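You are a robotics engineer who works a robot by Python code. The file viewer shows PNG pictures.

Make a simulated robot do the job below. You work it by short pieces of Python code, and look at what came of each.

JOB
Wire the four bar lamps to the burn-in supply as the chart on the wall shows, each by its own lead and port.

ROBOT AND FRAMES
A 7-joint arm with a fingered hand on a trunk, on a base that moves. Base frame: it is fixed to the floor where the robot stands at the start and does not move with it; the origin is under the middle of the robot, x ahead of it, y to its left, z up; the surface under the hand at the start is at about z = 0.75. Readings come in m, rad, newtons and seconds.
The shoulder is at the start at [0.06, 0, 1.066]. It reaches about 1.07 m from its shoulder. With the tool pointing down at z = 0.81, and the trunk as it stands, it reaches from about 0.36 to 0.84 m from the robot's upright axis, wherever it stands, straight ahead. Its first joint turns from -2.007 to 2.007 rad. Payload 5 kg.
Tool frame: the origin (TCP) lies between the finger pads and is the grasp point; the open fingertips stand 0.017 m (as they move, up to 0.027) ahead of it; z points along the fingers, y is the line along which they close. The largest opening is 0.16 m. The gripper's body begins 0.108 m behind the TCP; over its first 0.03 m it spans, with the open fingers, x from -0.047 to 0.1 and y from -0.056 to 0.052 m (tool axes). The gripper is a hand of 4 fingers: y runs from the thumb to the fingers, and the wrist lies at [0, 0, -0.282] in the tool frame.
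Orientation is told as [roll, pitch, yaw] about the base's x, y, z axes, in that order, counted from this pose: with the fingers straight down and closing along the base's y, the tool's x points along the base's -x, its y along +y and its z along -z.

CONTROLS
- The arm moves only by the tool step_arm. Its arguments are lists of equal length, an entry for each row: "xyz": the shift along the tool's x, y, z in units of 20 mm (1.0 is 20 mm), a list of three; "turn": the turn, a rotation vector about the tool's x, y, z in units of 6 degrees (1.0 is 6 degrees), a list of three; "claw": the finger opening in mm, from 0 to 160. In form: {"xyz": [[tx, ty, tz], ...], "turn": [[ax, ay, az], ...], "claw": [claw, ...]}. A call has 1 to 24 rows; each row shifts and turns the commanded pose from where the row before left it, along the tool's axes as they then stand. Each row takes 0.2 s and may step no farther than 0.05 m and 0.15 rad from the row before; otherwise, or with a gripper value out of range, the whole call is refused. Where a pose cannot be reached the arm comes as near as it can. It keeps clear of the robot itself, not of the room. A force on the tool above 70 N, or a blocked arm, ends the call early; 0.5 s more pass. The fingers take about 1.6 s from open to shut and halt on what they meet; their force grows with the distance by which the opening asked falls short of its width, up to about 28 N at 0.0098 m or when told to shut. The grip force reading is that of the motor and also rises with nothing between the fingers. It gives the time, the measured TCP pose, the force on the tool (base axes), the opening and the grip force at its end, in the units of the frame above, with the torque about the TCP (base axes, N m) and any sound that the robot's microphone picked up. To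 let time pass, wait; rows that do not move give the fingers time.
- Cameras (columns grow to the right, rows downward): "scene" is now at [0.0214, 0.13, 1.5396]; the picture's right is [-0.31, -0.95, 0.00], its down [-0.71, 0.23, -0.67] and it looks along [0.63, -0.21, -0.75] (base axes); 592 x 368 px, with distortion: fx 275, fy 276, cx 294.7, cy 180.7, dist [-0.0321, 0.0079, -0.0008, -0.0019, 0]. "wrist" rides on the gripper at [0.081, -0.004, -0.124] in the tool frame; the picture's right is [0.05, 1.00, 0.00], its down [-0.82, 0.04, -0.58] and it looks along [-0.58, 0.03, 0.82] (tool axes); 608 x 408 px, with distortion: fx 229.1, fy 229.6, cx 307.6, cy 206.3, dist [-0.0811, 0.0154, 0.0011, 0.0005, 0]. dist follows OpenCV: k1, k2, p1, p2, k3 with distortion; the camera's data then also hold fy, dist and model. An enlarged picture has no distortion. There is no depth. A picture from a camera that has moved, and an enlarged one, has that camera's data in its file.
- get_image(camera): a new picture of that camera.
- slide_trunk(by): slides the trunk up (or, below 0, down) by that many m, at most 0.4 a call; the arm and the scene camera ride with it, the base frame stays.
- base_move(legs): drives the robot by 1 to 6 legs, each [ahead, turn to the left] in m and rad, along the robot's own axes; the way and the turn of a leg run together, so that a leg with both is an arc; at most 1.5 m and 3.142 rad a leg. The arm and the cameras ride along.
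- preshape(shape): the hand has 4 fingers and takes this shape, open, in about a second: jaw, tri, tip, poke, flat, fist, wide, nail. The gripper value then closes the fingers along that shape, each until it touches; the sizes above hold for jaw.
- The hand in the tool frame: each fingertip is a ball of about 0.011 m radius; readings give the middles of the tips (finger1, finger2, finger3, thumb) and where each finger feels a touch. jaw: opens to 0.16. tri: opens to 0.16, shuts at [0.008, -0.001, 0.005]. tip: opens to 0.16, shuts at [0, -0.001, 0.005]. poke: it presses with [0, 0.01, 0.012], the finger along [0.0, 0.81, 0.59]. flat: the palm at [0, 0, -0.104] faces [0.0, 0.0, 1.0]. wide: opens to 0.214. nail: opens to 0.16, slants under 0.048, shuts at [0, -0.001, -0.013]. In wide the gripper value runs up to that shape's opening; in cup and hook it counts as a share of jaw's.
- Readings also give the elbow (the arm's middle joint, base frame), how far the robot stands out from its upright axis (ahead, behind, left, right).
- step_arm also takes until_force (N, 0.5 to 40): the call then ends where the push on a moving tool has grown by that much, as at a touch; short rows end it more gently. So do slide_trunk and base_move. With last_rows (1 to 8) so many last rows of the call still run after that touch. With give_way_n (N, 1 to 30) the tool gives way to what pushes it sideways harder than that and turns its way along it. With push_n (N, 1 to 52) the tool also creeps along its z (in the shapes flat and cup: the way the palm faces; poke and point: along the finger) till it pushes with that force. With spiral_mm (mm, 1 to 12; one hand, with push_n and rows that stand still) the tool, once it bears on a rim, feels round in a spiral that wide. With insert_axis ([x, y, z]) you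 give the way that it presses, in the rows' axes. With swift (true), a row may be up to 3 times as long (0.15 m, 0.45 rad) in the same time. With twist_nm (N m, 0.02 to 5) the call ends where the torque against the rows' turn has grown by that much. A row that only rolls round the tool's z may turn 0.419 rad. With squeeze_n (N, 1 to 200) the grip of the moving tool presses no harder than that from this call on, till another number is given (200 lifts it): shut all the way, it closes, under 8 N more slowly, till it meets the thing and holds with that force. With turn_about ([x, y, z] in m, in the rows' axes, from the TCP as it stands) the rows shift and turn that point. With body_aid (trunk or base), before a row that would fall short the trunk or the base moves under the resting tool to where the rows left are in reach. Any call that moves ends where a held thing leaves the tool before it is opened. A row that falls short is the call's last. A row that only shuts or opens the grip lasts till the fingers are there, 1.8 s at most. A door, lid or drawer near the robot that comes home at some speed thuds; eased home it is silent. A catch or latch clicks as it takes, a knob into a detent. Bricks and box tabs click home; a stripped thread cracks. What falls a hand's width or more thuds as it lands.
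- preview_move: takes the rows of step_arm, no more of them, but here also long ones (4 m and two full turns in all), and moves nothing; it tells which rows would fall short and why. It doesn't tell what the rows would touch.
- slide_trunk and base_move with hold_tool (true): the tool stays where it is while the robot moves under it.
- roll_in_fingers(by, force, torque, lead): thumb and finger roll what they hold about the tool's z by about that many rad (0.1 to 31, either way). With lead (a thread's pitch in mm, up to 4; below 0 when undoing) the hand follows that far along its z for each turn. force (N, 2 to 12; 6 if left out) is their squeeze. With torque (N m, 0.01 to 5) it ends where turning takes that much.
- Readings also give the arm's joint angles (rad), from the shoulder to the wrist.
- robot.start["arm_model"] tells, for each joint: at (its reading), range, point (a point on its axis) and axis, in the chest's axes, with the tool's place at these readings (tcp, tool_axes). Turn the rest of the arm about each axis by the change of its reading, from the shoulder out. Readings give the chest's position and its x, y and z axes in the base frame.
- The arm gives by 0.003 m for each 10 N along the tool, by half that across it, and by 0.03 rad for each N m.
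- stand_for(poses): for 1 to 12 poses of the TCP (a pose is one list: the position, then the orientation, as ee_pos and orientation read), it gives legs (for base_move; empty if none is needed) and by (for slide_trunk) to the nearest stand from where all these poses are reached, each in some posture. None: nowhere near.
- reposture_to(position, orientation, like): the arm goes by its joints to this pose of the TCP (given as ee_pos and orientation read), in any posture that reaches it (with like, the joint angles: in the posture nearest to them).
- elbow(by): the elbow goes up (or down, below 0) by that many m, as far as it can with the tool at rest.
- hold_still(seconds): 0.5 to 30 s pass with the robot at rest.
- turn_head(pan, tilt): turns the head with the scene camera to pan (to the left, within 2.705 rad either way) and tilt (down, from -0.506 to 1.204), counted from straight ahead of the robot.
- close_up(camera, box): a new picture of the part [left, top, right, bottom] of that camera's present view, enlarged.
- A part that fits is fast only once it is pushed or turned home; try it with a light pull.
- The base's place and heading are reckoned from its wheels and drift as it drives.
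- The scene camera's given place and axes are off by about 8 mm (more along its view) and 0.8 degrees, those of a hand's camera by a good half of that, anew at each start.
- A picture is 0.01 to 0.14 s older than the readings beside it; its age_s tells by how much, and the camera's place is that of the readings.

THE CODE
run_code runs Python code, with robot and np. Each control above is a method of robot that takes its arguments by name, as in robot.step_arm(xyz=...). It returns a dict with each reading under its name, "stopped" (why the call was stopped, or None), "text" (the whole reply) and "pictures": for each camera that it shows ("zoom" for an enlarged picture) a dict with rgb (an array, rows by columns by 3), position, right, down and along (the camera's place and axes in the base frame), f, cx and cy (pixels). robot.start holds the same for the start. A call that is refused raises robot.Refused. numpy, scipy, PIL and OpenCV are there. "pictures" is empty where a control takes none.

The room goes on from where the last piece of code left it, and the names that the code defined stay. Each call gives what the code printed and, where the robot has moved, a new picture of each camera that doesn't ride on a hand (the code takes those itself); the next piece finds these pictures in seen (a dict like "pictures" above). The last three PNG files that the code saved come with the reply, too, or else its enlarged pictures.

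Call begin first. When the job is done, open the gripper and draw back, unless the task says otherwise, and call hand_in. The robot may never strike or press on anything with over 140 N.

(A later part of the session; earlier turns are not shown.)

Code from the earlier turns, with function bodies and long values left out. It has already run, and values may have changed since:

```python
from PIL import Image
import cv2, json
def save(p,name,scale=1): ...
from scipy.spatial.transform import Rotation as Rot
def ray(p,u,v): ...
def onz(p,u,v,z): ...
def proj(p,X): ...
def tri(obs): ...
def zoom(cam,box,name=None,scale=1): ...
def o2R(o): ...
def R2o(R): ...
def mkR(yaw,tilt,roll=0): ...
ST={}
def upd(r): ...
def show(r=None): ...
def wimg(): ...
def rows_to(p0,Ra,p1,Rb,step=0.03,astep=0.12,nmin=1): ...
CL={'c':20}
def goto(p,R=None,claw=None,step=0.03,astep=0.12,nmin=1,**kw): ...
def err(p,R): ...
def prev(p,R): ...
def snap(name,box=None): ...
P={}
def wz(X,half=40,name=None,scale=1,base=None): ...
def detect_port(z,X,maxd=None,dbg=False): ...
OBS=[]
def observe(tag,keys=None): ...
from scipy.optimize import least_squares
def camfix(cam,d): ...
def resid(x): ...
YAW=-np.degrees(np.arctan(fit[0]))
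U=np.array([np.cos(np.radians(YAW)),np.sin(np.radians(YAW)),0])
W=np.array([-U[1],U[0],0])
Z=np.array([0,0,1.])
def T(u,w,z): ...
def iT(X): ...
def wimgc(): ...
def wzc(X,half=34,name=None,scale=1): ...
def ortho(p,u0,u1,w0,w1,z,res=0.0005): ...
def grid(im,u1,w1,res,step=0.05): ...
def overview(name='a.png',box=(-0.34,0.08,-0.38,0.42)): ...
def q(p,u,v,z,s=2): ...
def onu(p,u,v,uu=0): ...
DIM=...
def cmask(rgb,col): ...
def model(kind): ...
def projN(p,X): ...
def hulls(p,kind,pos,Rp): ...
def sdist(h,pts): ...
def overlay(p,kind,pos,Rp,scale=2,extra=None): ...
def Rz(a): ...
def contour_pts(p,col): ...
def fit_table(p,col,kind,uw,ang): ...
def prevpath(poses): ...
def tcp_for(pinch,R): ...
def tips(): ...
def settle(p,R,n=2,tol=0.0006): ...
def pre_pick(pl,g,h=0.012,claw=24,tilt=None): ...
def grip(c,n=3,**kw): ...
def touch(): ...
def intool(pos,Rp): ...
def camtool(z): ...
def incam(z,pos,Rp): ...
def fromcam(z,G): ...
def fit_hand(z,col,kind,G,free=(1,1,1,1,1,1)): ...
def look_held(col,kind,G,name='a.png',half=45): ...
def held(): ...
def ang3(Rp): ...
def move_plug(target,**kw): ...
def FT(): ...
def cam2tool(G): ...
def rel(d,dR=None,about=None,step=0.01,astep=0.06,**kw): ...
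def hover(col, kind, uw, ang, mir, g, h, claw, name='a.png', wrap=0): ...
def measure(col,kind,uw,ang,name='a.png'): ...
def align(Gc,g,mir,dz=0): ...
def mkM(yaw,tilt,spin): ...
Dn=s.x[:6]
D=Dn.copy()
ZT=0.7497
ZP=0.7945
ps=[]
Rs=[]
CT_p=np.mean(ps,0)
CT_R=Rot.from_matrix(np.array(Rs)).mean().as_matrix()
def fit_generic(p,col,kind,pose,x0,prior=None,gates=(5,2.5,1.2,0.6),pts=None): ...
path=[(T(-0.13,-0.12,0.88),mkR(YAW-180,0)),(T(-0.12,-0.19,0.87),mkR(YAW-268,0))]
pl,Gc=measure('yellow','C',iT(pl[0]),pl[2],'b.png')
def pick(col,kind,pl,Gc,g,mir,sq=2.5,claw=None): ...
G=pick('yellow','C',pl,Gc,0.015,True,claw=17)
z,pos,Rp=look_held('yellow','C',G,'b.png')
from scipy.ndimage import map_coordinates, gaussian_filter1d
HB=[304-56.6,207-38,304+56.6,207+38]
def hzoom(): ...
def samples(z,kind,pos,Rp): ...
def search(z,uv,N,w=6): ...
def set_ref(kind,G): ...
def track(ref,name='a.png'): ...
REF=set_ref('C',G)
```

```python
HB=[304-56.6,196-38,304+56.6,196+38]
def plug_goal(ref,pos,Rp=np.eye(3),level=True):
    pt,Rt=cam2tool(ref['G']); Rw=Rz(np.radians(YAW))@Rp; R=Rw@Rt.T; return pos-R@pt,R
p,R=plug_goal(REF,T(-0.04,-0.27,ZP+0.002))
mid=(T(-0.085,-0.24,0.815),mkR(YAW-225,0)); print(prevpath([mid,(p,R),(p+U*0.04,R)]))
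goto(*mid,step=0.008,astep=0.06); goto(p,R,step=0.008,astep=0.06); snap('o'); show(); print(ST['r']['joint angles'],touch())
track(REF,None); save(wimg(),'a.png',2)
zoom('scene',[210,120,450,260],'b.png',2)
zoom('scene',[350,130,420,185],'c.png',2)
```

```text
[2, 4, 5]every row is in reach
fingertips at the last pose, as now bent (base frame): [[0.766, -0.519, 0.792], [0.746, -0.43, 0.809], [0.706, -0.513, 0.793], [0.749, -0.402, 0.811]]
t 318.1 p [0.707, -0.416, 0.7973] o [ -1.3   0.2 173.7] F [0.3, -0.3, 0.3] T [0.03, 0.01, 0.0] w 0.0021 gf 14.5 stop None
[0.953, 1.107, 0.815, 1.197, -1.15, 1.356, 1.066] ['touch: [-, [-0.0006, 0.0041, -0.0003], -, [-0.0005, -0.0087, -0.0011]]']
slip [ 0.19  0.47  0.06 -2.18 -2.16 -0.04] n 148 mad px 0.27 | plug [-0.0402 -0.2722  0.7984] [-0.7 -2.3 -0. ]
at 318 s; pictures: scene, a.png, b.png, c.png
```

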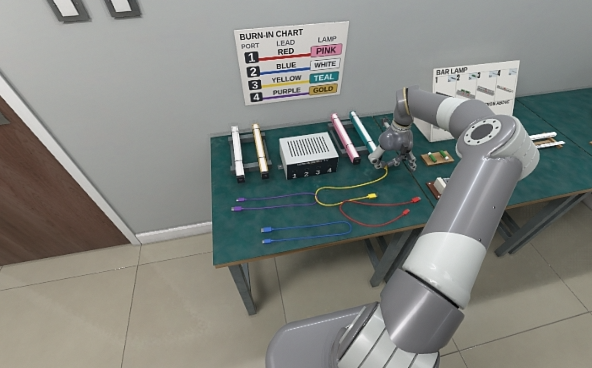

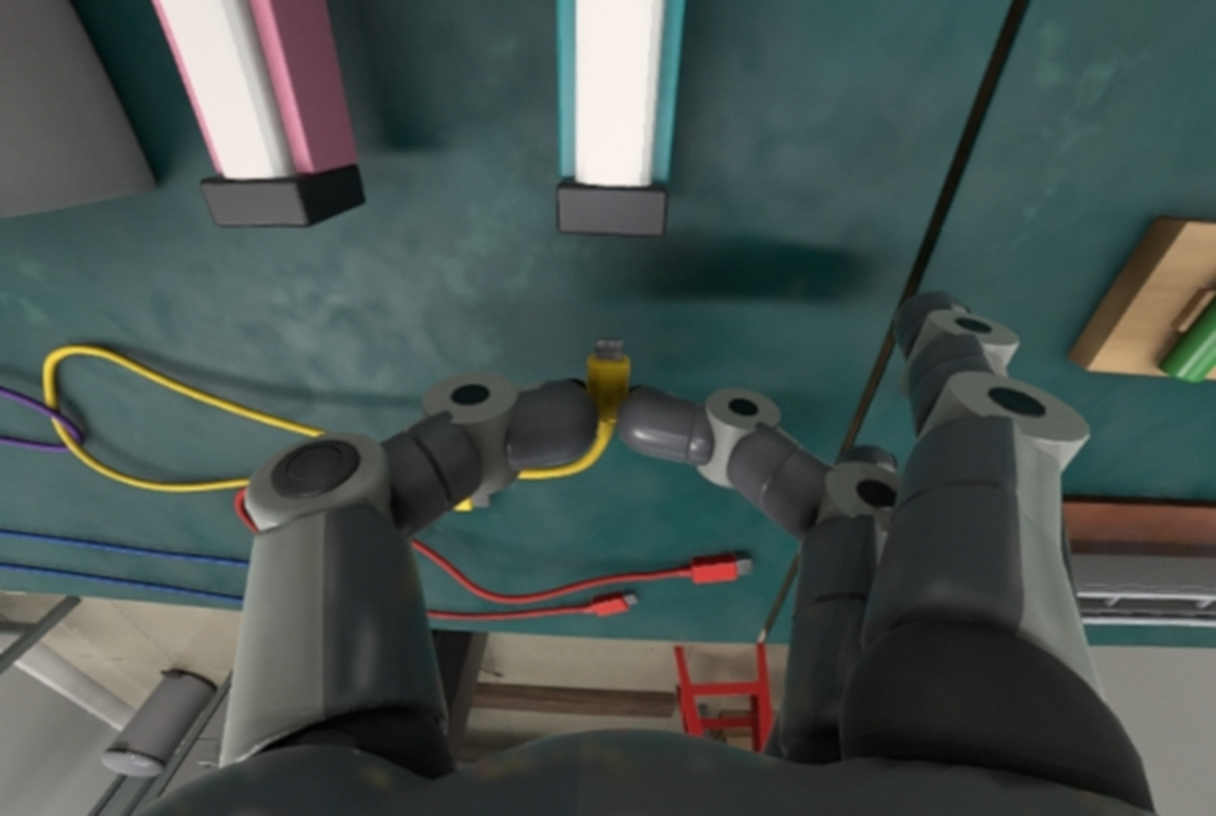

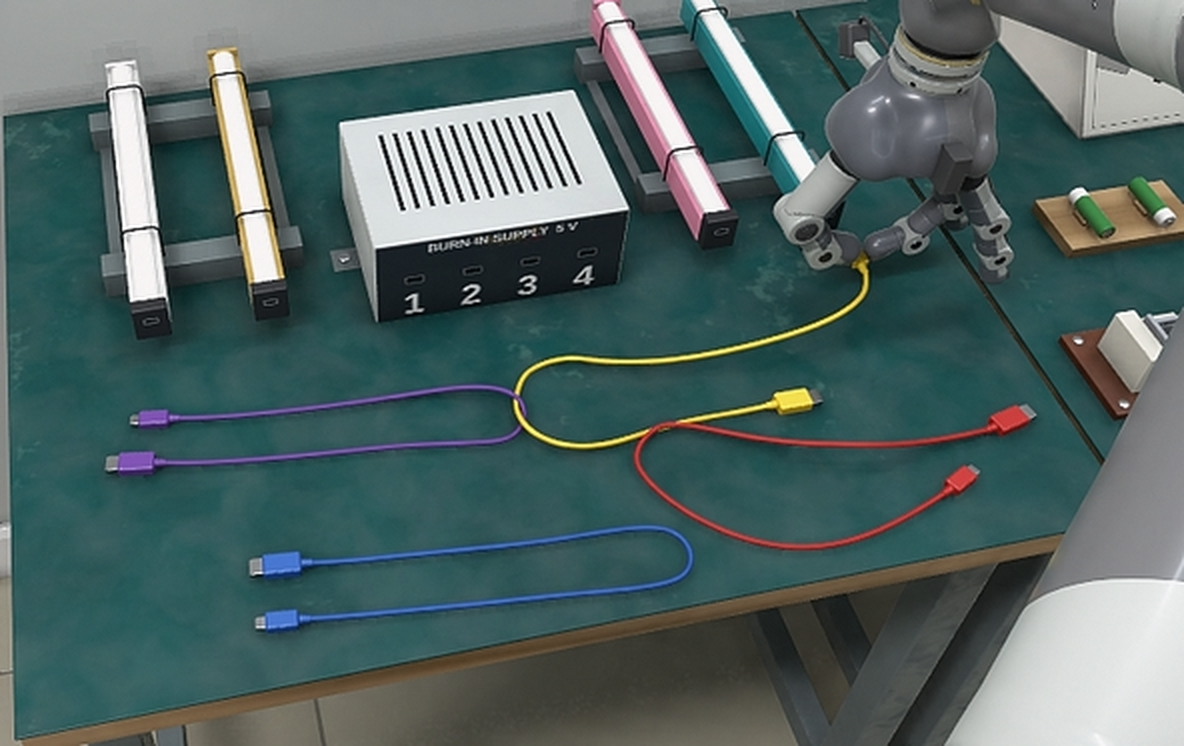

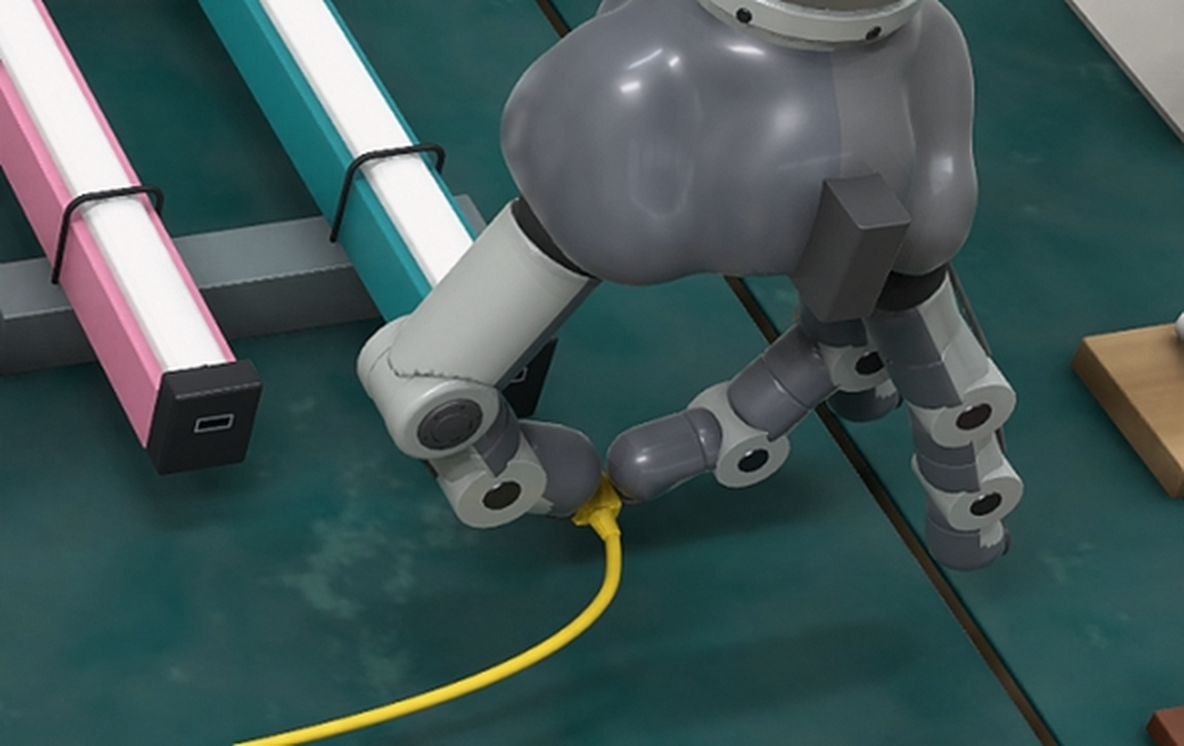

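```python
rel(U*0.02+W*0.001-Z*0.002,step=0.004,until_force=3); snap('o'); pos,Rp=track(REF,'a.png')
zc=wzc(T(-0.012,-0.27,0.80),45)
def capbox(w,top=0.0115): return [T(u,w+dw,ZP+top) for u in(0,0.012) for dw in(-0.013,0.013)]
Image.fromarray(overlay(zc,'C',*fromcam(zc,REF['G']),extra=capbox(-0.2702))).save('b.png')
for a in [(151,467),(350,478),(271,303),(456,312),(207,521),(402,528)]: pass
# cap size from the earlier front view
print(iT(zc['position']))
```

```text
slip [ 0.17  0.48 -0.28 -1.93  0.23 -0.12] n 150 mad px 0.22 | plug [-0.0195 -0.2698  0.7942] [-0.4  0.1 -0.1]
[ 0.047638   -0.27214534  0.91979103]
at 320 s; pictures: scene, a.png, b.png
```

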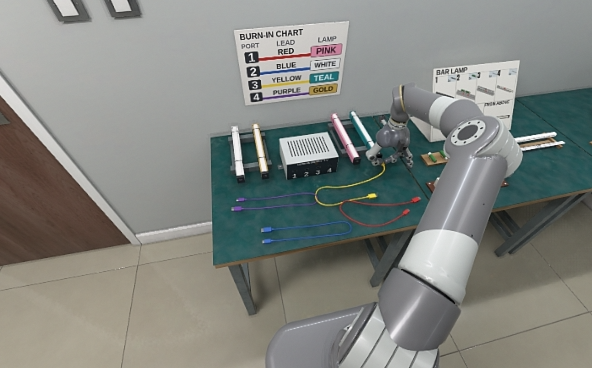

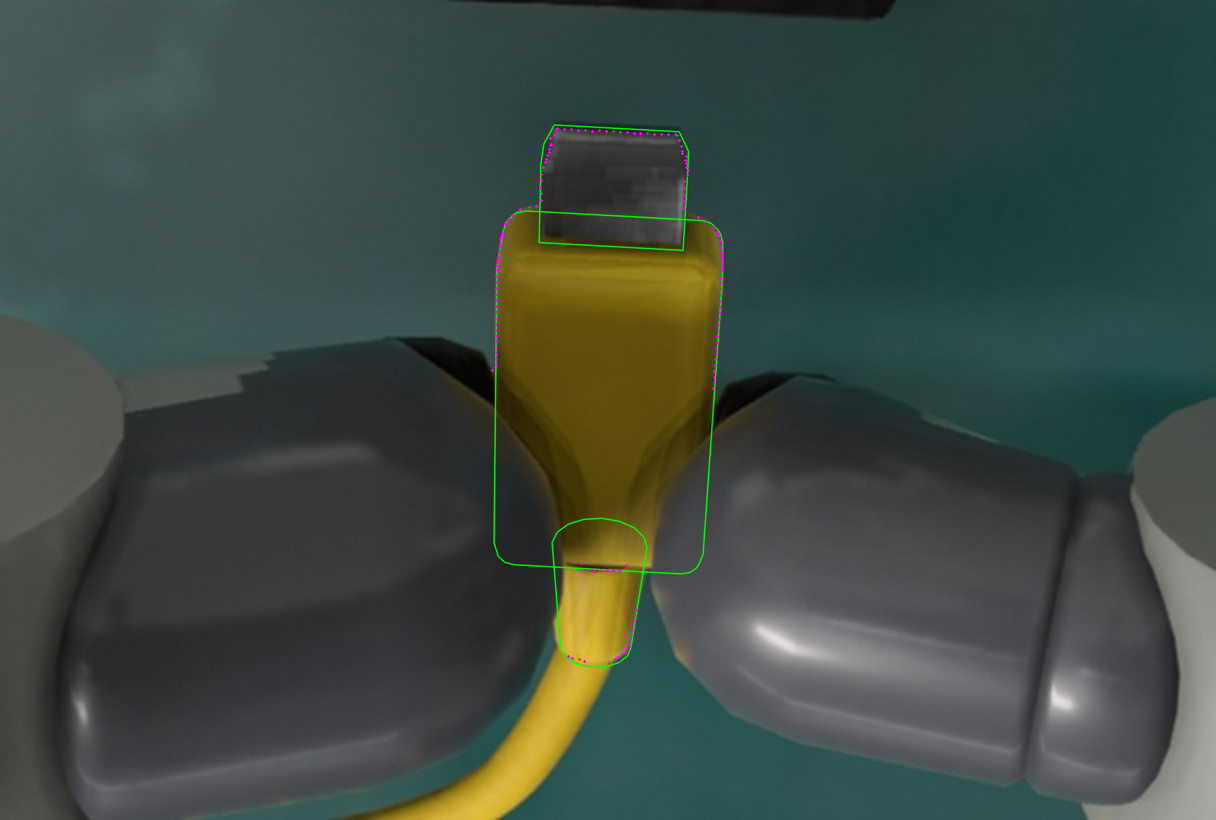

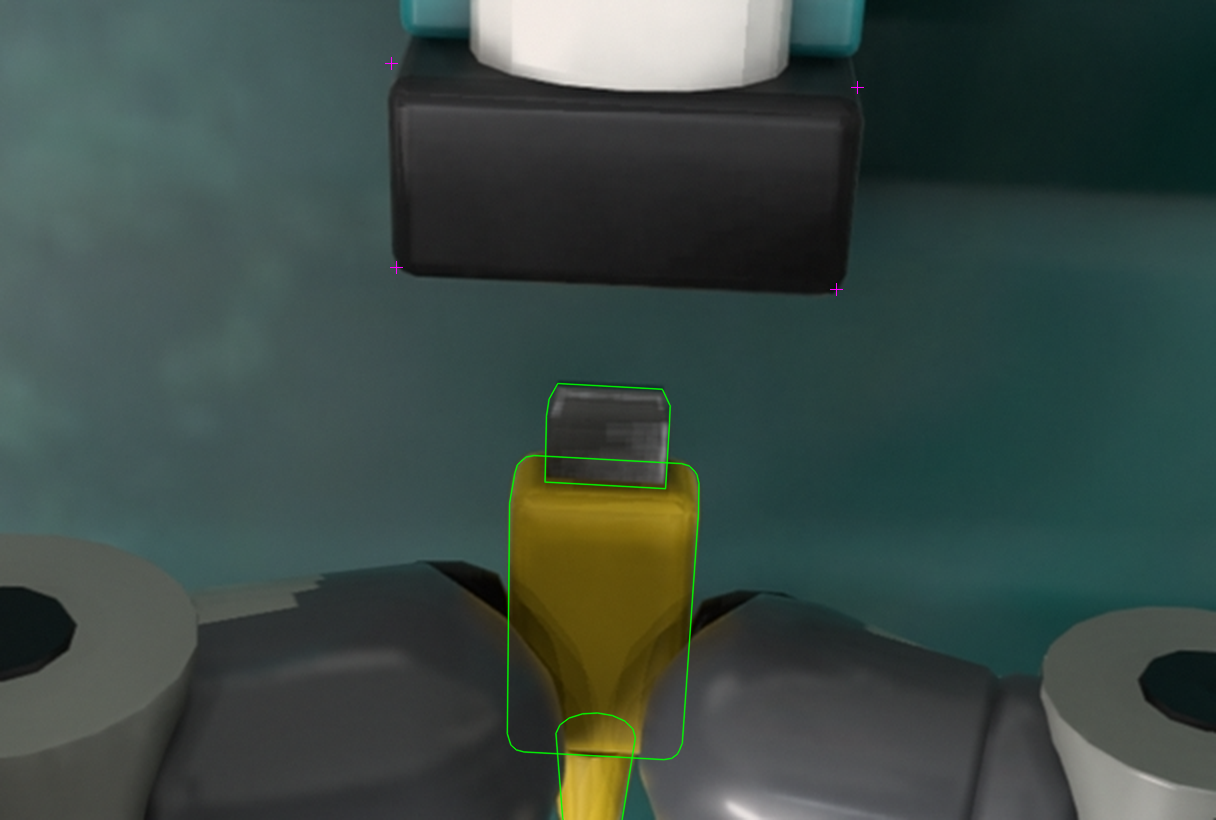

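```python
def nose_now(ref):
    pt,Rt=cam2tool(ref['G']); nl=DIM[ref['kind']]['nl']; return iT(ST['p']+ST['R']@(pt+Rt[:,0]*nl))
def nose_cam(ref):
    pos,Rp=fromcam(wimgc(),ref['G']); return iT(pos+Rp[:,0]*DIM[ref['kind']]['nl'])
def creep(ref,du,n):
    out=[]
    for i in range(n):
        r=rel(U*du,until_force=4); snap('o'); k=np.array([(n-1-i)*du,0,0]); out+=[nose_now(ref)+k,nose_cam(ref)+k]
        if r['stopped']: break
    out=np.array(out); print((out*1000).round(1)); return out.mean(0)
rel(-W*0.0006); m=creep(REF,0.0012,8); print(m.round(5))
```

```text
[[  -3.4 -269.7  794.3]
 [  -2.6 -270.8  794.1]
 [  -2.4 -270.2  794.8]
 [  -2.9 -270.5  794.8]
 [  -3.4 -271.4  794.4]
 [  -3.2 -271.8  794.6]
 [  -4.2 -271.1  793.7]
 [  -3.6 -270.2  794.9]
 [  -3.6 -270.9  795. ]
 [  -3.2 -271.   796.8]
 [  -4.  -270.1  794.9]
 [  -4.2 -270.6  794.9]
 [  -4.1 -270.6  795.2]
 [  -2.9 -270.9  794.7]
 [  -4.1 -269.6  795.5]
 [  -3.6 -268.9  794.3]]
[-0.00346 -0.27052  0.79481]
at 329 s; pictures: scene
```

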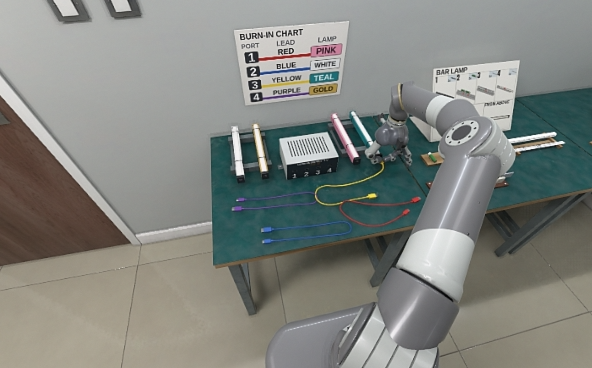

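```python
def extra(r):
    known=('time','ee_pos','orientation','contact_force','mean force','ft_torque','grip_width','gripper_force','shape','fingertips','joint','elbow','trunk','robot x','stands','chest','head')
    return [l for l in r['text'].split('\n') if not l.startswith(known)]
def push(ref,d,F,step=0.0005,name='a.png',**kw):
    r=rel(U*d,step=step,until_force=F,**kw); print(extra(r),FT()); snap('o'); print('nose',(nose_now(ref)*1000).round(1),(nose_cam(ref)*1000).round(1),'F',FT(),ST['r']['ft_torque'])
    if name:
        zc=wzc(fromcam(wimgc(),ref['G'])[0],38); Image.fromarray(overlay(zc,ref['kind'],*fromcam(zc,ref['G']))).save(name)
push(REF,0.011,4)
```

```text
STOP stopped in row 10: the force on the tool changed by as much as was asked; the commanded pose now lies on the row's line, as far along as the tool got
['touch: [-, [0.0028, 0.0046, -0.0018], -, [0.0017, -0.0076, -0.0009]]', "stopped in row 10: the force on the tool changed by as much as was asked; the commanded pose now lies on the row's line, as far along as the tool got"] [-0.9  0.   0.6]
nose [ 6.000e-01 -2.698e+02  7.963e+02] [  -0.8 -270.3  795.9] F [-0.5 -0.   0.6] [0.0, 0.0, -0.06]
at 332 s; pictures: scene, a.png
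```

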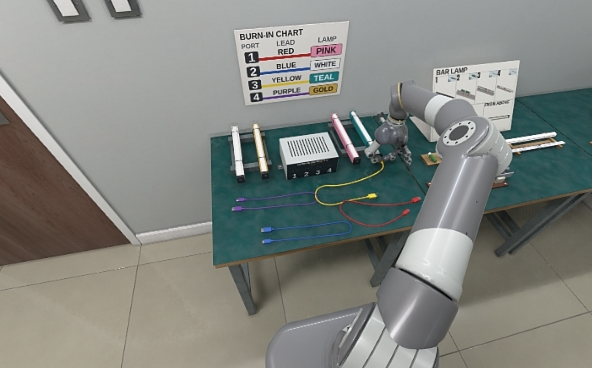

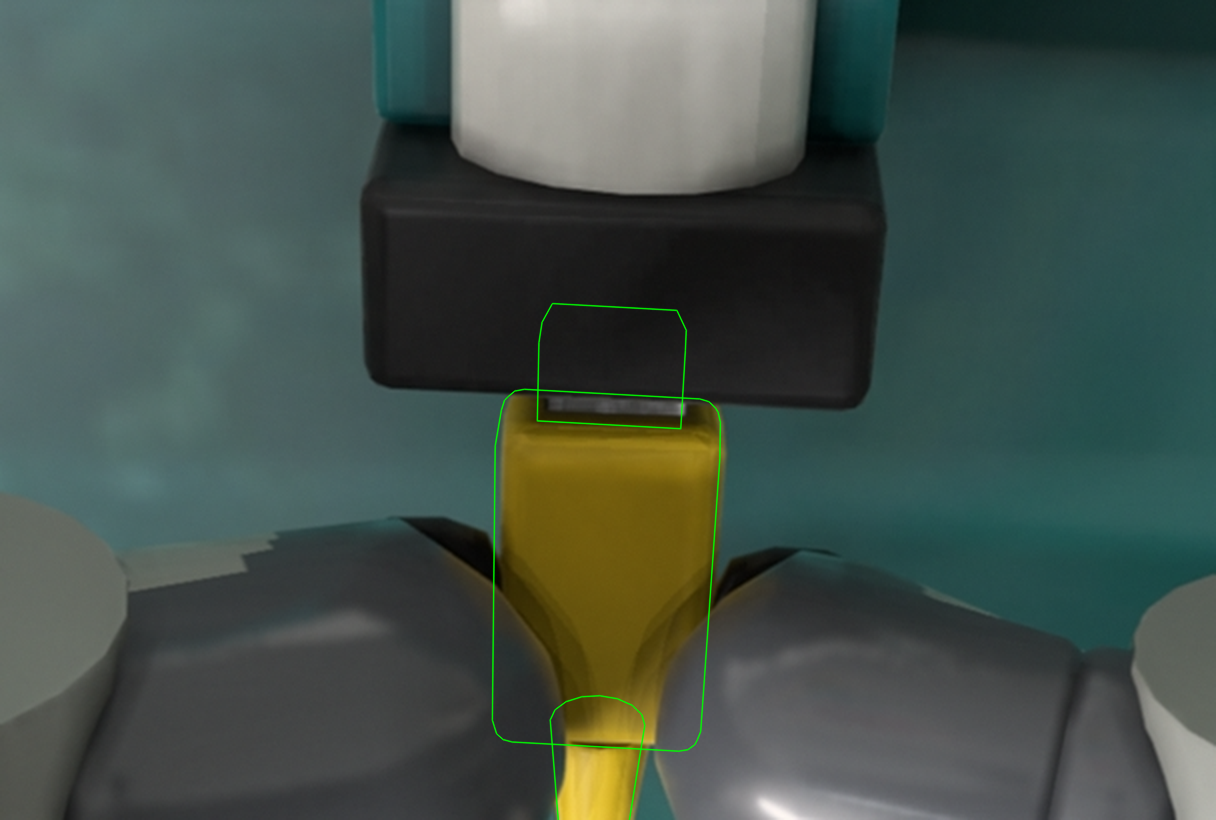

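```python
import re
def tap(dw,dz,back=0.002,d=0.005,F=3):
    rel(-U*back); rel(W*dw+Z*dz); 
    n=int(round(d/0.0004)); xyz,turn=rows_to(ST['p'],ST['R'],ST['p']+U*d,ST['R'],1,1,n)
    r=upd(robot.step_arm(xyz=xyz,turn=turn,claw=[CL['c']]*n,until_force=F)); m=re.search(r'row (\d+)',r['stopped'] or '')
    return (int(m.group(1))*d/n*1000 if m else None)
def capedge(ref):
    # distance from the nose tip to the cap face, from the picture alone (mirrored hand)
    pos,Rp=fromcam(wimgc(),ref['G']); z=wzc(pos,38); pos,Rp=fromcam(z,ref['G']); g=cv2.cvtColor(z['rgb'],cv2.COLOR_RGB2LAB).astype(float)
    out=[]
    for dw in(-0.0095,0.0095):
        us=np.arange(-0.004,0.022,0.00005); X=pos+np.outer(us,U)+W*dw; X[:,2]=pos[2]+0.0115; uv=projN(z,X)
        a=map_coordinates(g[...,1],[uv[:,1],uv[:,0]],order=1); gr=gaussian_filter1d(a,4,order=1); out.append(us[gr.argmax()])
    return np.round((DIM[ref['kind']]['nl']-np.array(out))*1000,2)
print('depth',capedge(REF))
zs=0
for dz in(-0.0008,0.0008):
    t=tap(0,dz-zs); zs=dz; snap('o'); print('dz',dz,'went',t,'depth',capedge(REF),(nose_now(REF)*1000).round(1),FT())
    if t is None or t>3.9: break
zc=wzc(fromcam(wimgc(),REF['G'])[0],38); Image.fromarray(overlay(zc,'C',*fromcam(zc,REF['G']))).save('a.png')
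```

```text
depth [-0.5 -0.5]
dz -0.0008 went 3.3333333333333335 depth [-0.55 -0.55] [ 2.000e-01 -2.706e+02  7.956e+02] [-0.6 -0.4  0.8]
dz 0.0008 went 5.0 depth [-0.45 -0.45] [-4.000e-01 -2.708e+02  7.951e+02] [-1.4 -0.9  0.4]
at 340 s; pictures: scene, a.png
```

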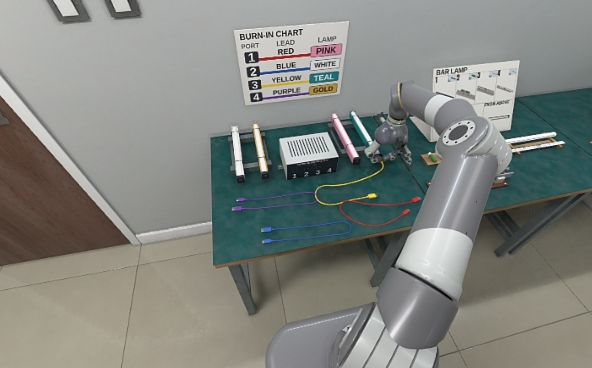

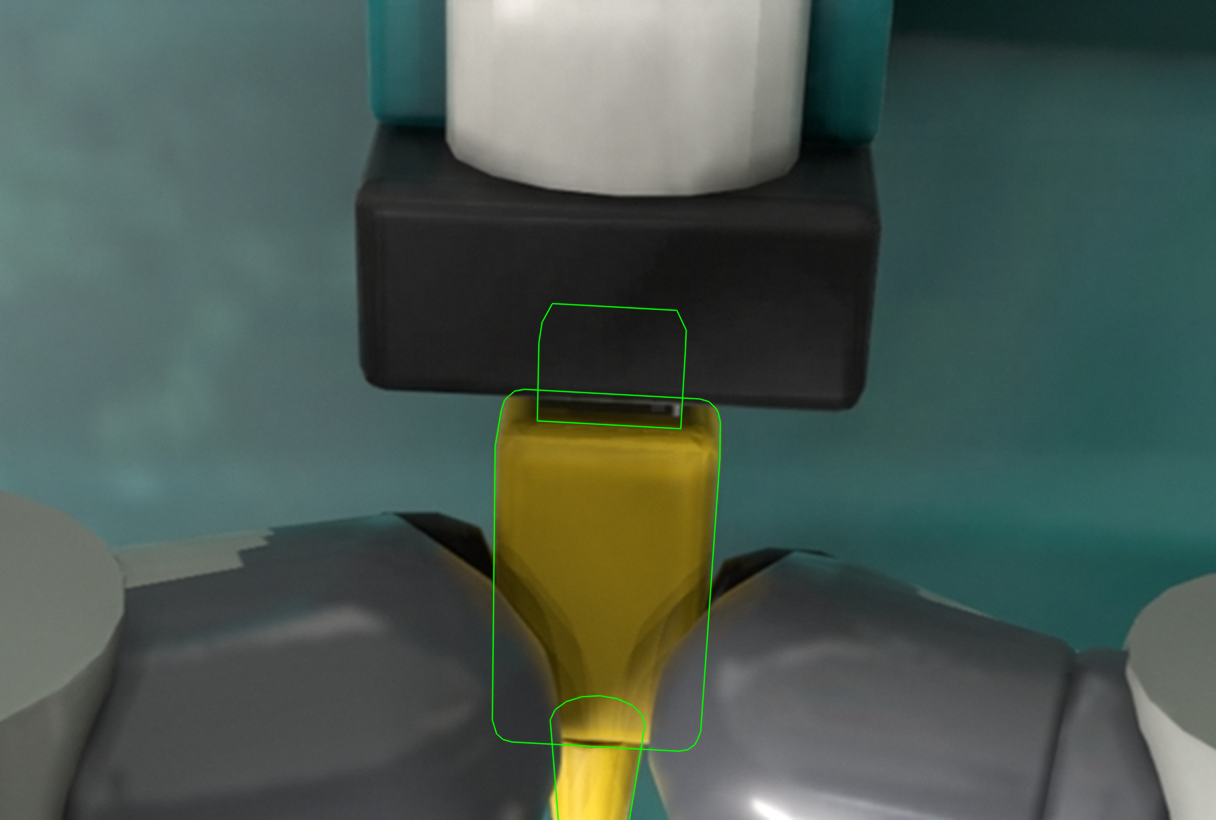

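```python
t=tap(0.005,-zs,d=0.006); zs=0; snap('o'); print('side went',t,'depth',capedge(REF),(nose_now(REF)*1000).round(1),FT())
zc=wzc(fromcam(wimgc(),REF['G'])[0],38); Image.fromarray(overlay(zc,'C',*fromcam(zc,REF['G']))).save('a.png')
rel(-U*0.003); rel(-W*0.005); rel(-U*0.007); snap('o'); pos,Rp=track(REF,'b.png')
zoom('scene',[355,140,400,175],'c.png',2)
```

```text
side went 2.4000000000000004 depth [-0.85  8.55] [-3.000e-01 -2.660e+02  7.953e+02] [-1.4 -0.2  0.1]
slip [ 0.07  0.51 -0.81 -2.05  2.85 -0.14] n 148 mad px 0.24 | plug [-0.0173 -0.2704  0.7941] [-0.6  2.7 -0.1]
at 345 s; pictures: scene, a.png, b.png, c.png
```

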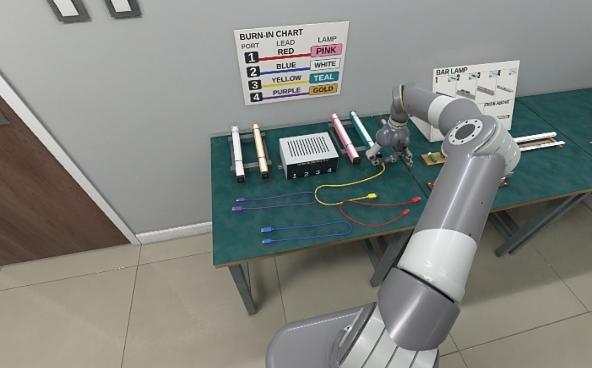

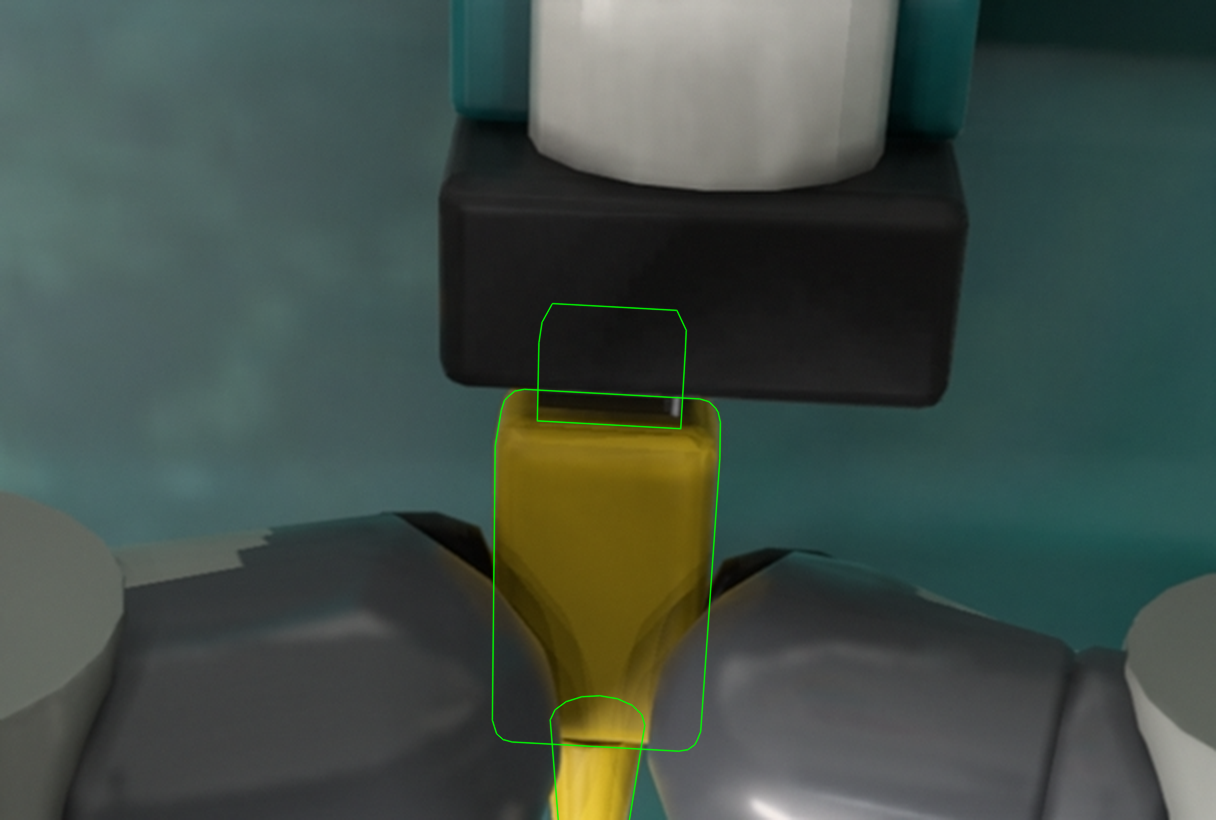

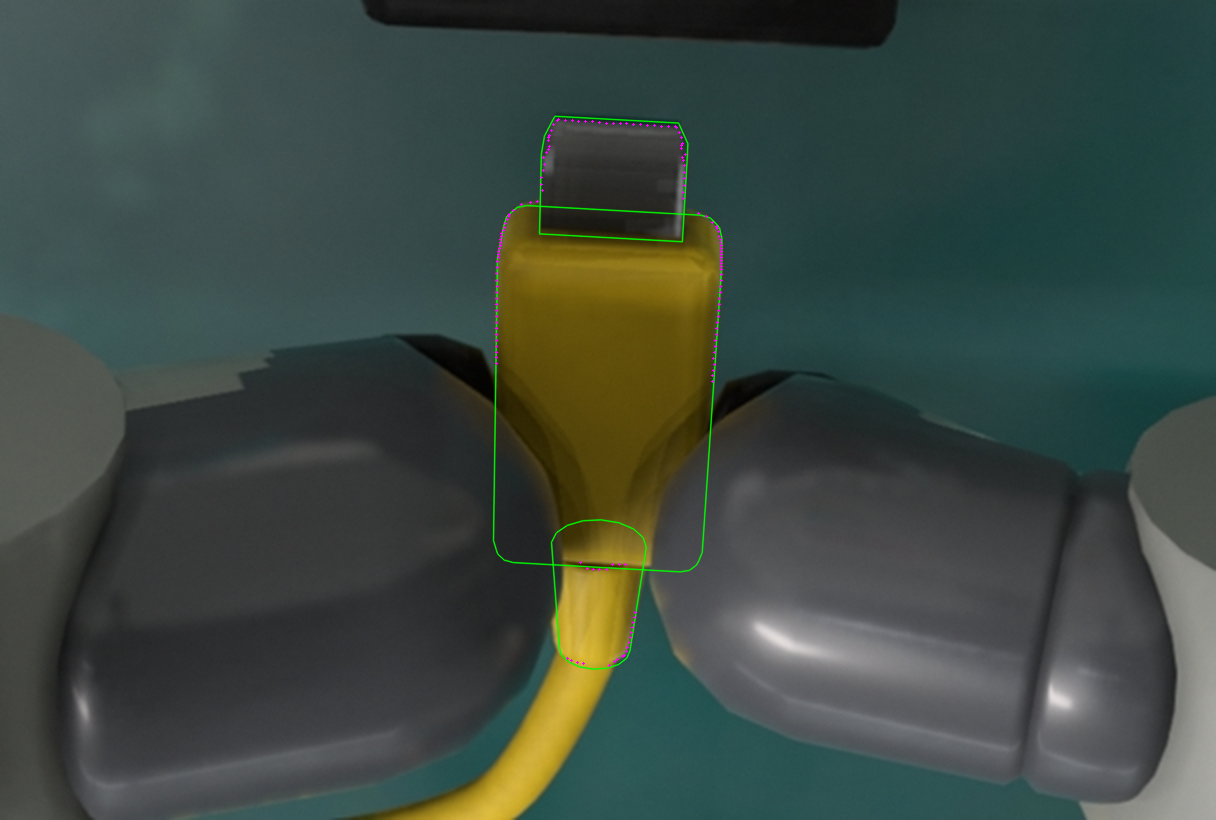

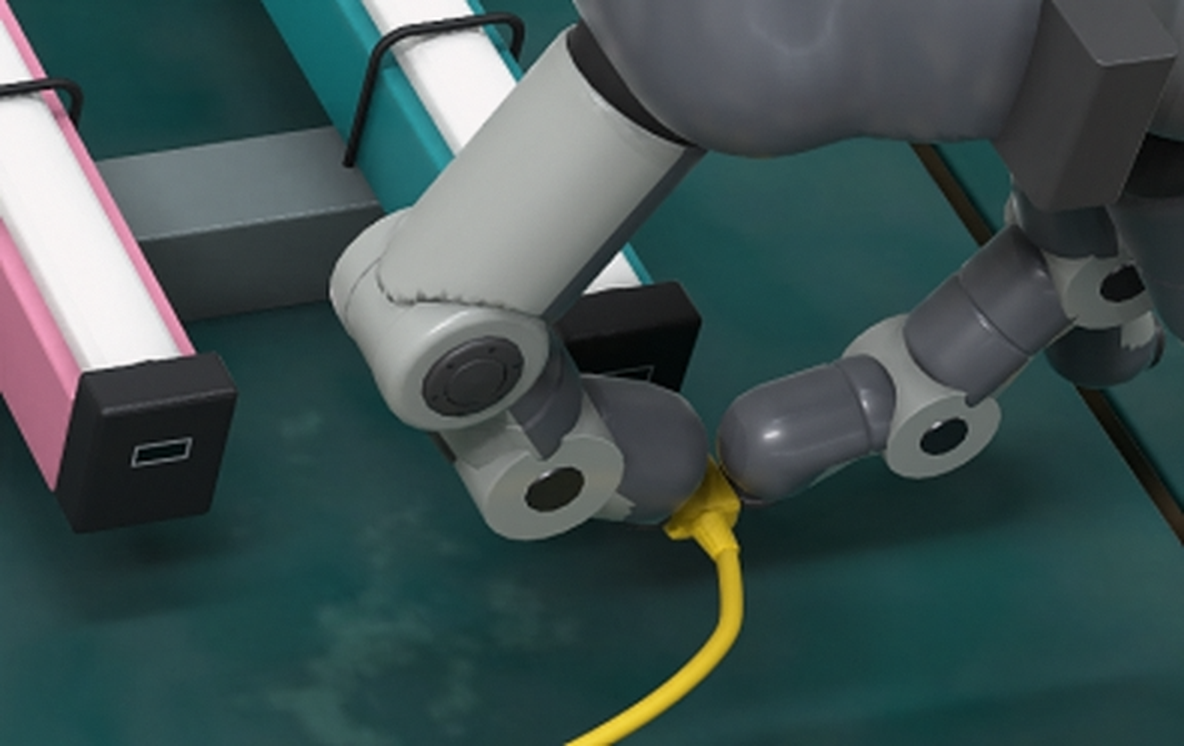

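```python
def level(ref,gain=1.0):
    pos,Rp=fromcam(wimgc(),ref['G']); pt,Rt=cam2tool(ref['G']); Rp=ST['R']@Rt
    dR=Rot.from_matrix(Rz(np.radians(YAW))@Rp.T).as_rotvec()*gain; nose=ST['p']+ST['R']@(pt+Rt[:,0]*DIM[ref['kind']]['nl'])
    rel([0,0,0],Rot.from_rotvec(dR).as_matrix(),nose); snap('o')
level(REF,0.85); track(REF,None)
m=creep(REF,0.0012,6); print(m.round(5))
rel(W*(-0.2704-m[1])+Z*(0.7947-m[2])+U*(-0.0012-m[0]))
def press(ref,n,du=0.0005,Fmax=14,depthf=None):
    for i in range(n):
        rel(U*du); r=upd(robot.hold_still(seconds=0.5)); F=FT()
        print(i,'F',F,'depth',(depthf or capedge)(ref),(nose_now(ref)*1000).round(1),[l for l in extra(r) if not l.startswith('touch')])
        if -F[0]>Fmax: break
press(REF,12,Fmax=10)
zc=wzc(fromcam(wimgc(),REF['G'])[0],38); Image.fromarray(overlay(zc,'C',*fromcam(zc,REF['G']))).save('a.png')
```

```text
slip [ 0.08  0.51 -0.79 -2.21  2.8  -0.17] n 150 mad px 0.24 | plug [-0.0164 -0.2692  0.7927] [-0.3  0.4 -0. ]
[[  -2.4 -270.4  792.9]
 [  -3.4 -270.   792.4]
 [  -4.2 -269.3  792.8]
 [  -3.8 -269.7  793.7]
 [  -4.2 -270.   794. ]
 [  -3.5 -269.6  792.2]
 [  -1.7 -270.9  794.5]
 [  -3.9 -270.9  794.2]
 [  -2.9 -271.   794.3]
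 [  -5.  -271.   794. ]
 [  -4.1 -268.7  792.6]
 [  -4.3 -269.7  793.6]]
[-0.00361 -0.2701   0.79345]
0 F [-0.3 -0.  -1.2] depth [-1.85 -1.85] [  -1.6 -270.8  795.3] []
1 F [-0.4  0.7 -0.8] depth [-1.9  -1.85] [  -1.6 -270.9  795.4] []
2 F [-0.8 -0.3 -1.2] depth [-1.9  -1.95] [  -1.6 -270.9  795.4] []
3 F [ 0.2  0.7 -0.3] depth [-0.9  -0.85] [-6.000e-01 -2.701e+02  7.954e+02] []
4 F [-1.7  0.4  0.2] depth [-0.4 -0.4] [-2.000e-01 -2.705e+02  7.952e+02] []
5 F [-3.1  0.9 -0.2] depth [0.2 0.2] [ 3.000e-01 -2.702e+02  7.946e+02] []
6 F [-5.   1.5 -0. ] depth [0.75 0.8 ] [ 7.000e-01 -2.705e+02  7.945e+02] []
7 F [-6.3  0.8 -1.7] depth [0.85 0.85] [   1.1 -270.6  794.7] []
8 F [-3.8  0.6  0. ] depth [2.4  2.35] [   4.  -271.1  795.3] []
9 F [-3.4  0.2  0.2] depth [2.35 2.4 ] [   4.  -271.1  795.3] []
10 F [-3.4  0.8  0.2] depth [2.4 2.4] [   4.  -271.3  795.4] []
11 F [-6.2  0.5  0.4] depth [2.45 2.5 ] [   4.1 -271.2  795.4] []
at 365 s; pictures: scene, a.png
```

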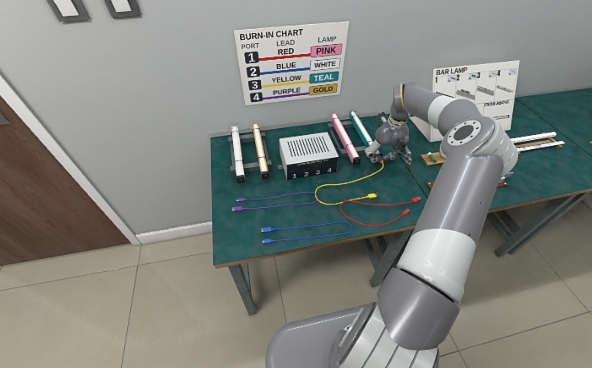

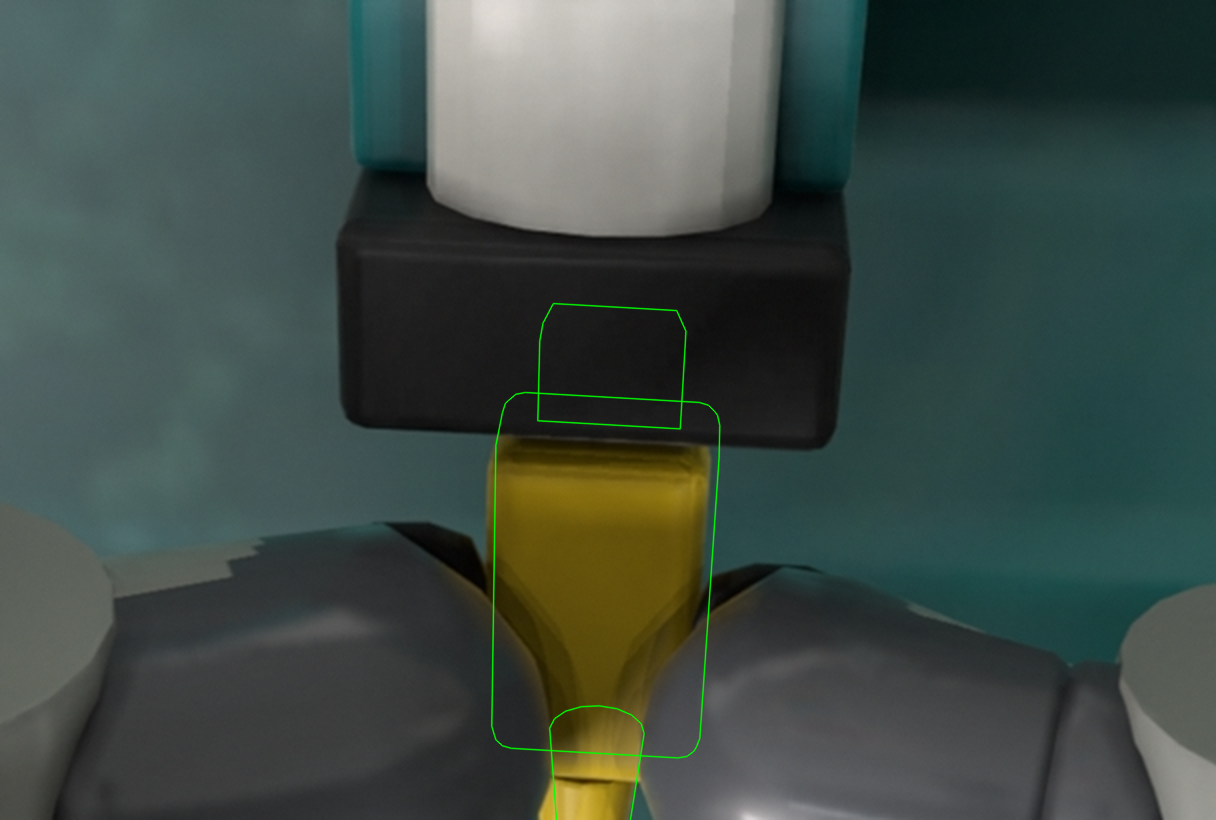

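```python
def depthM(ref,name=None):
    # mirrored hand: cap/supply top front edge and plug rear edge, both from the picture
    kind=ref['kind']; d=DIM[kind]; pos,Rp=fromcam(wimgc(),ref['G']); z=wzc(pos-U*0.006,45); pos,Rp=fromcam(z,ref['G']); g=cv2.cvtColor(z['rgb'],cv2.COLOR_RGB2LAB).astype(float)
    out=[]
    for dw in(-0.0095,0.0095):
        us=np.arange(-0.006,0.022,0.00005); X=pos+np.outer(us,U)+W*dw; X[:,2]=pos[2]+0.0115; uv=projN(z,X)
        a=map_coordinates(g[...,1],[uv[:,1],uv[:,0]],order=1); gr=gaussian_filter1d(a,4,order=1); out.append(us[gr.argmax()])
    us=np.arange(-0.005,0.002,0.00005); a=0
    for dw in(-0.0008,0,0.0008):
        X=pos+np.outer(us-d['L']+0.0004,Rp[:,0])+Rp[:,2]*(d['H']/2-0.0004)+W*dw; uv=projN(z,X); a=a+map_coordinates(g[...,0],[uv[:,1],uv[:,0]],order=1)
    sl=us[gaussian_filter1d(a,2.5,order=2).argmax()]
    if name: Image.fromarray(overlay(z,kind,pos+Rp[:,0]*sl,Rp)).save(name)
    return dict(gap=round((np.mean(out)-sl)*1000-0.85,2),slip=round(sl*1000,2))
print(depthM(REF)); grip(0,3,squeeze_n=22); rel(W*0.0007); print(depthM(REF))
press(REF,9,du=0.0008,Fmax=12,depthf=depthM); depthM(REF,'a.png'); show(); print(touch())
```

```text
{'gap': np.float64(5.35), 'slip': np.float64(-2.15)}
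{'gap': np.float64(5.25), 'slip': np.float64(-2.0)}
0 F [-6.7 -0.5  0.6] depth {'gap': np.float64(5.12), 'slip': np.float64(-1.95)} [   4.2 -270.9  795.7] []
1 F [-9.5  1.1  2.6] depth {'gap': np.float64(4.75), 'slip': np.float64(-2.0)} [   2.8 -270.8  795.9] []
2 F [-9.2 -0.1  2.4] depth {'gap': np.float64(4.45), 'slip': np.float64(-2.0)} [   3.1 -270.7  795.9] []
3 F [-10.5  -0.6   3. ] depth {'gap': np.float64(3.75), 'slip': np.float64(-2.0)} [   4.6 -270.   796.7] []
4 F [-10.6  -1.    2.8] depth {'gap': np.float64(3.75), 'slip': np.float64(-2.0)} [   4.6 -270.   796.7] []
5 F [-9.6 -0.2  2.6] depth {'gap': np.float64(2.17), 'slip': np.float64(-1.9)} [   5.5 -270.9  795.1] []
6 F [-9.2  0.8  1.2] depth {'gap': np.float64(0.82), 'slip': np.float64(-1.85)} [   6.7 -270.5  795.7] []
7 F [-9.8  0.9  1. ] depth {'gap': np.float64(0.35), 'slip': np.float64(-1.85)} [   8.1 -269.1  795.8] []
8 F [-9.4  1.4  0.6] depth {'gap': np.float64(0.57), 'slip': np.float64(-2.8)} [   8.7 -270.3  795.4] []
t 374.5 p [0.7482, -0.4201, 0.7971] o [ -1.7   2.3 173.6] F [-9.1, 2.5, 1.0] T [-0.01, -0.02, 0.03] w 0.0 gf 22.1 stop None
['touch: [-, [0.0021, 0.0057, -0.0002], -, [0.0027, -0.0081, -0.0015]]']
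at 375 s; pictures: scene, a.png
```

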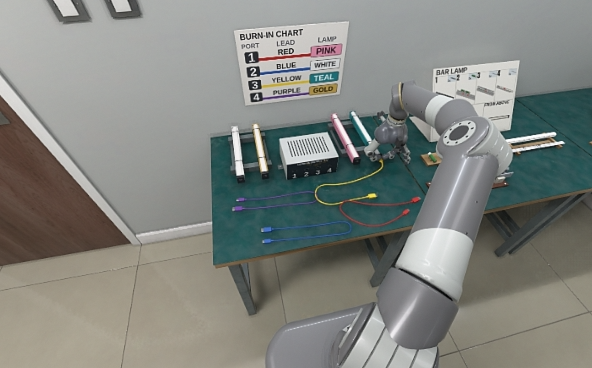

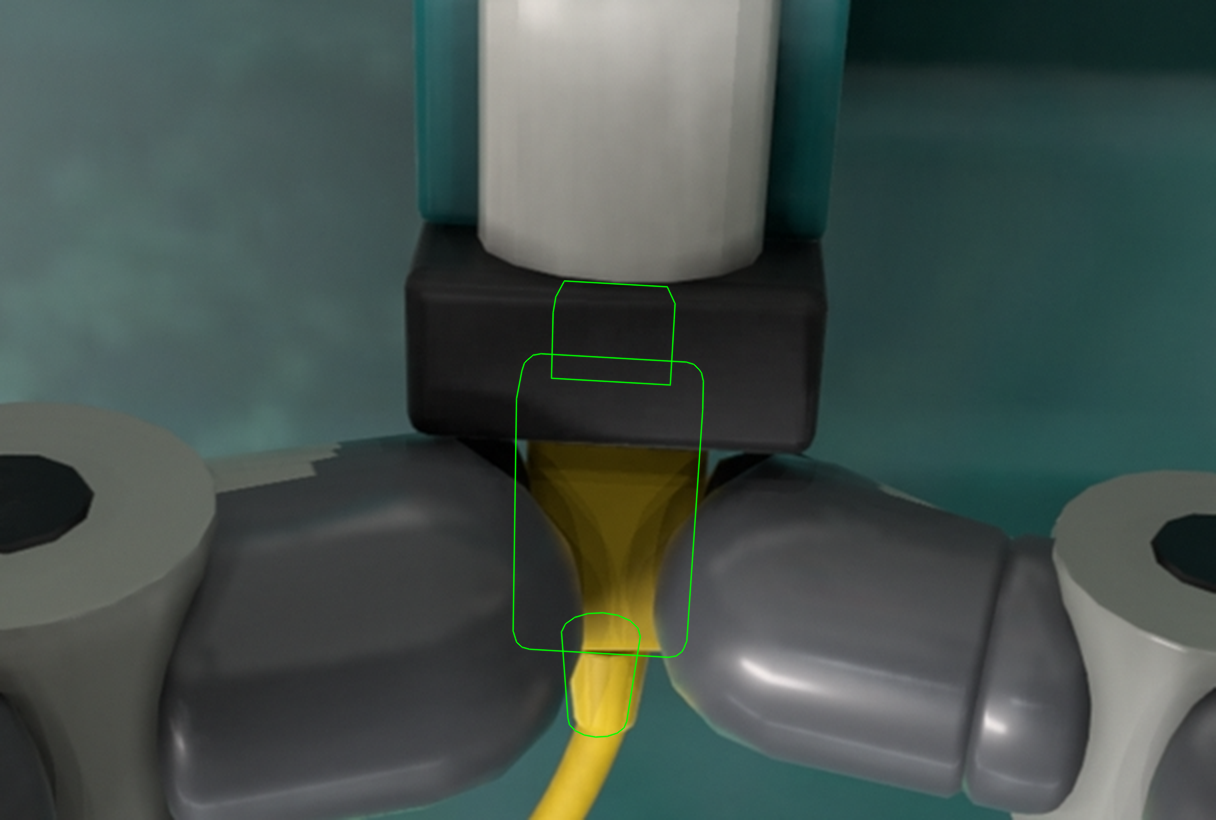

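```python
_upd0=upd
def upd(r):
    ST['r']=r; ST['p']=np.array(r['ee_pos']); ST['R']=o2R(r['orientation'])
    for l in extra(r):
        if not l.startswith(('touch','stopped in')): print('  >>',l)
    return r
rel(-U*0.0012); print(FT()); grip(16,3); snap('o'); print(FT(),touch())
rel(Z*0.03,step=0.006); rel(-U*0.066-Z*0.0,step=0.015); snap('o')
zc=wzc(T(-0.008,-0.2702,ZP),34); print(iT(zc['position']))
pose=(T(-0.0002,-0.2702,ZP),Rz(np.radians(YAW)))
save(zc,'a.png',2); save(wimg(),'b.png',2); zoom('scene',[355,140,400,175],'c.png',2)
```

```text
[-8.  -0.3  0.7]
[0.2 0.  0.4] []
[-0.00126963 -0.27300103  0.95389358]
at 381 s; pictures: scene, a.png, b.png, c.png
```

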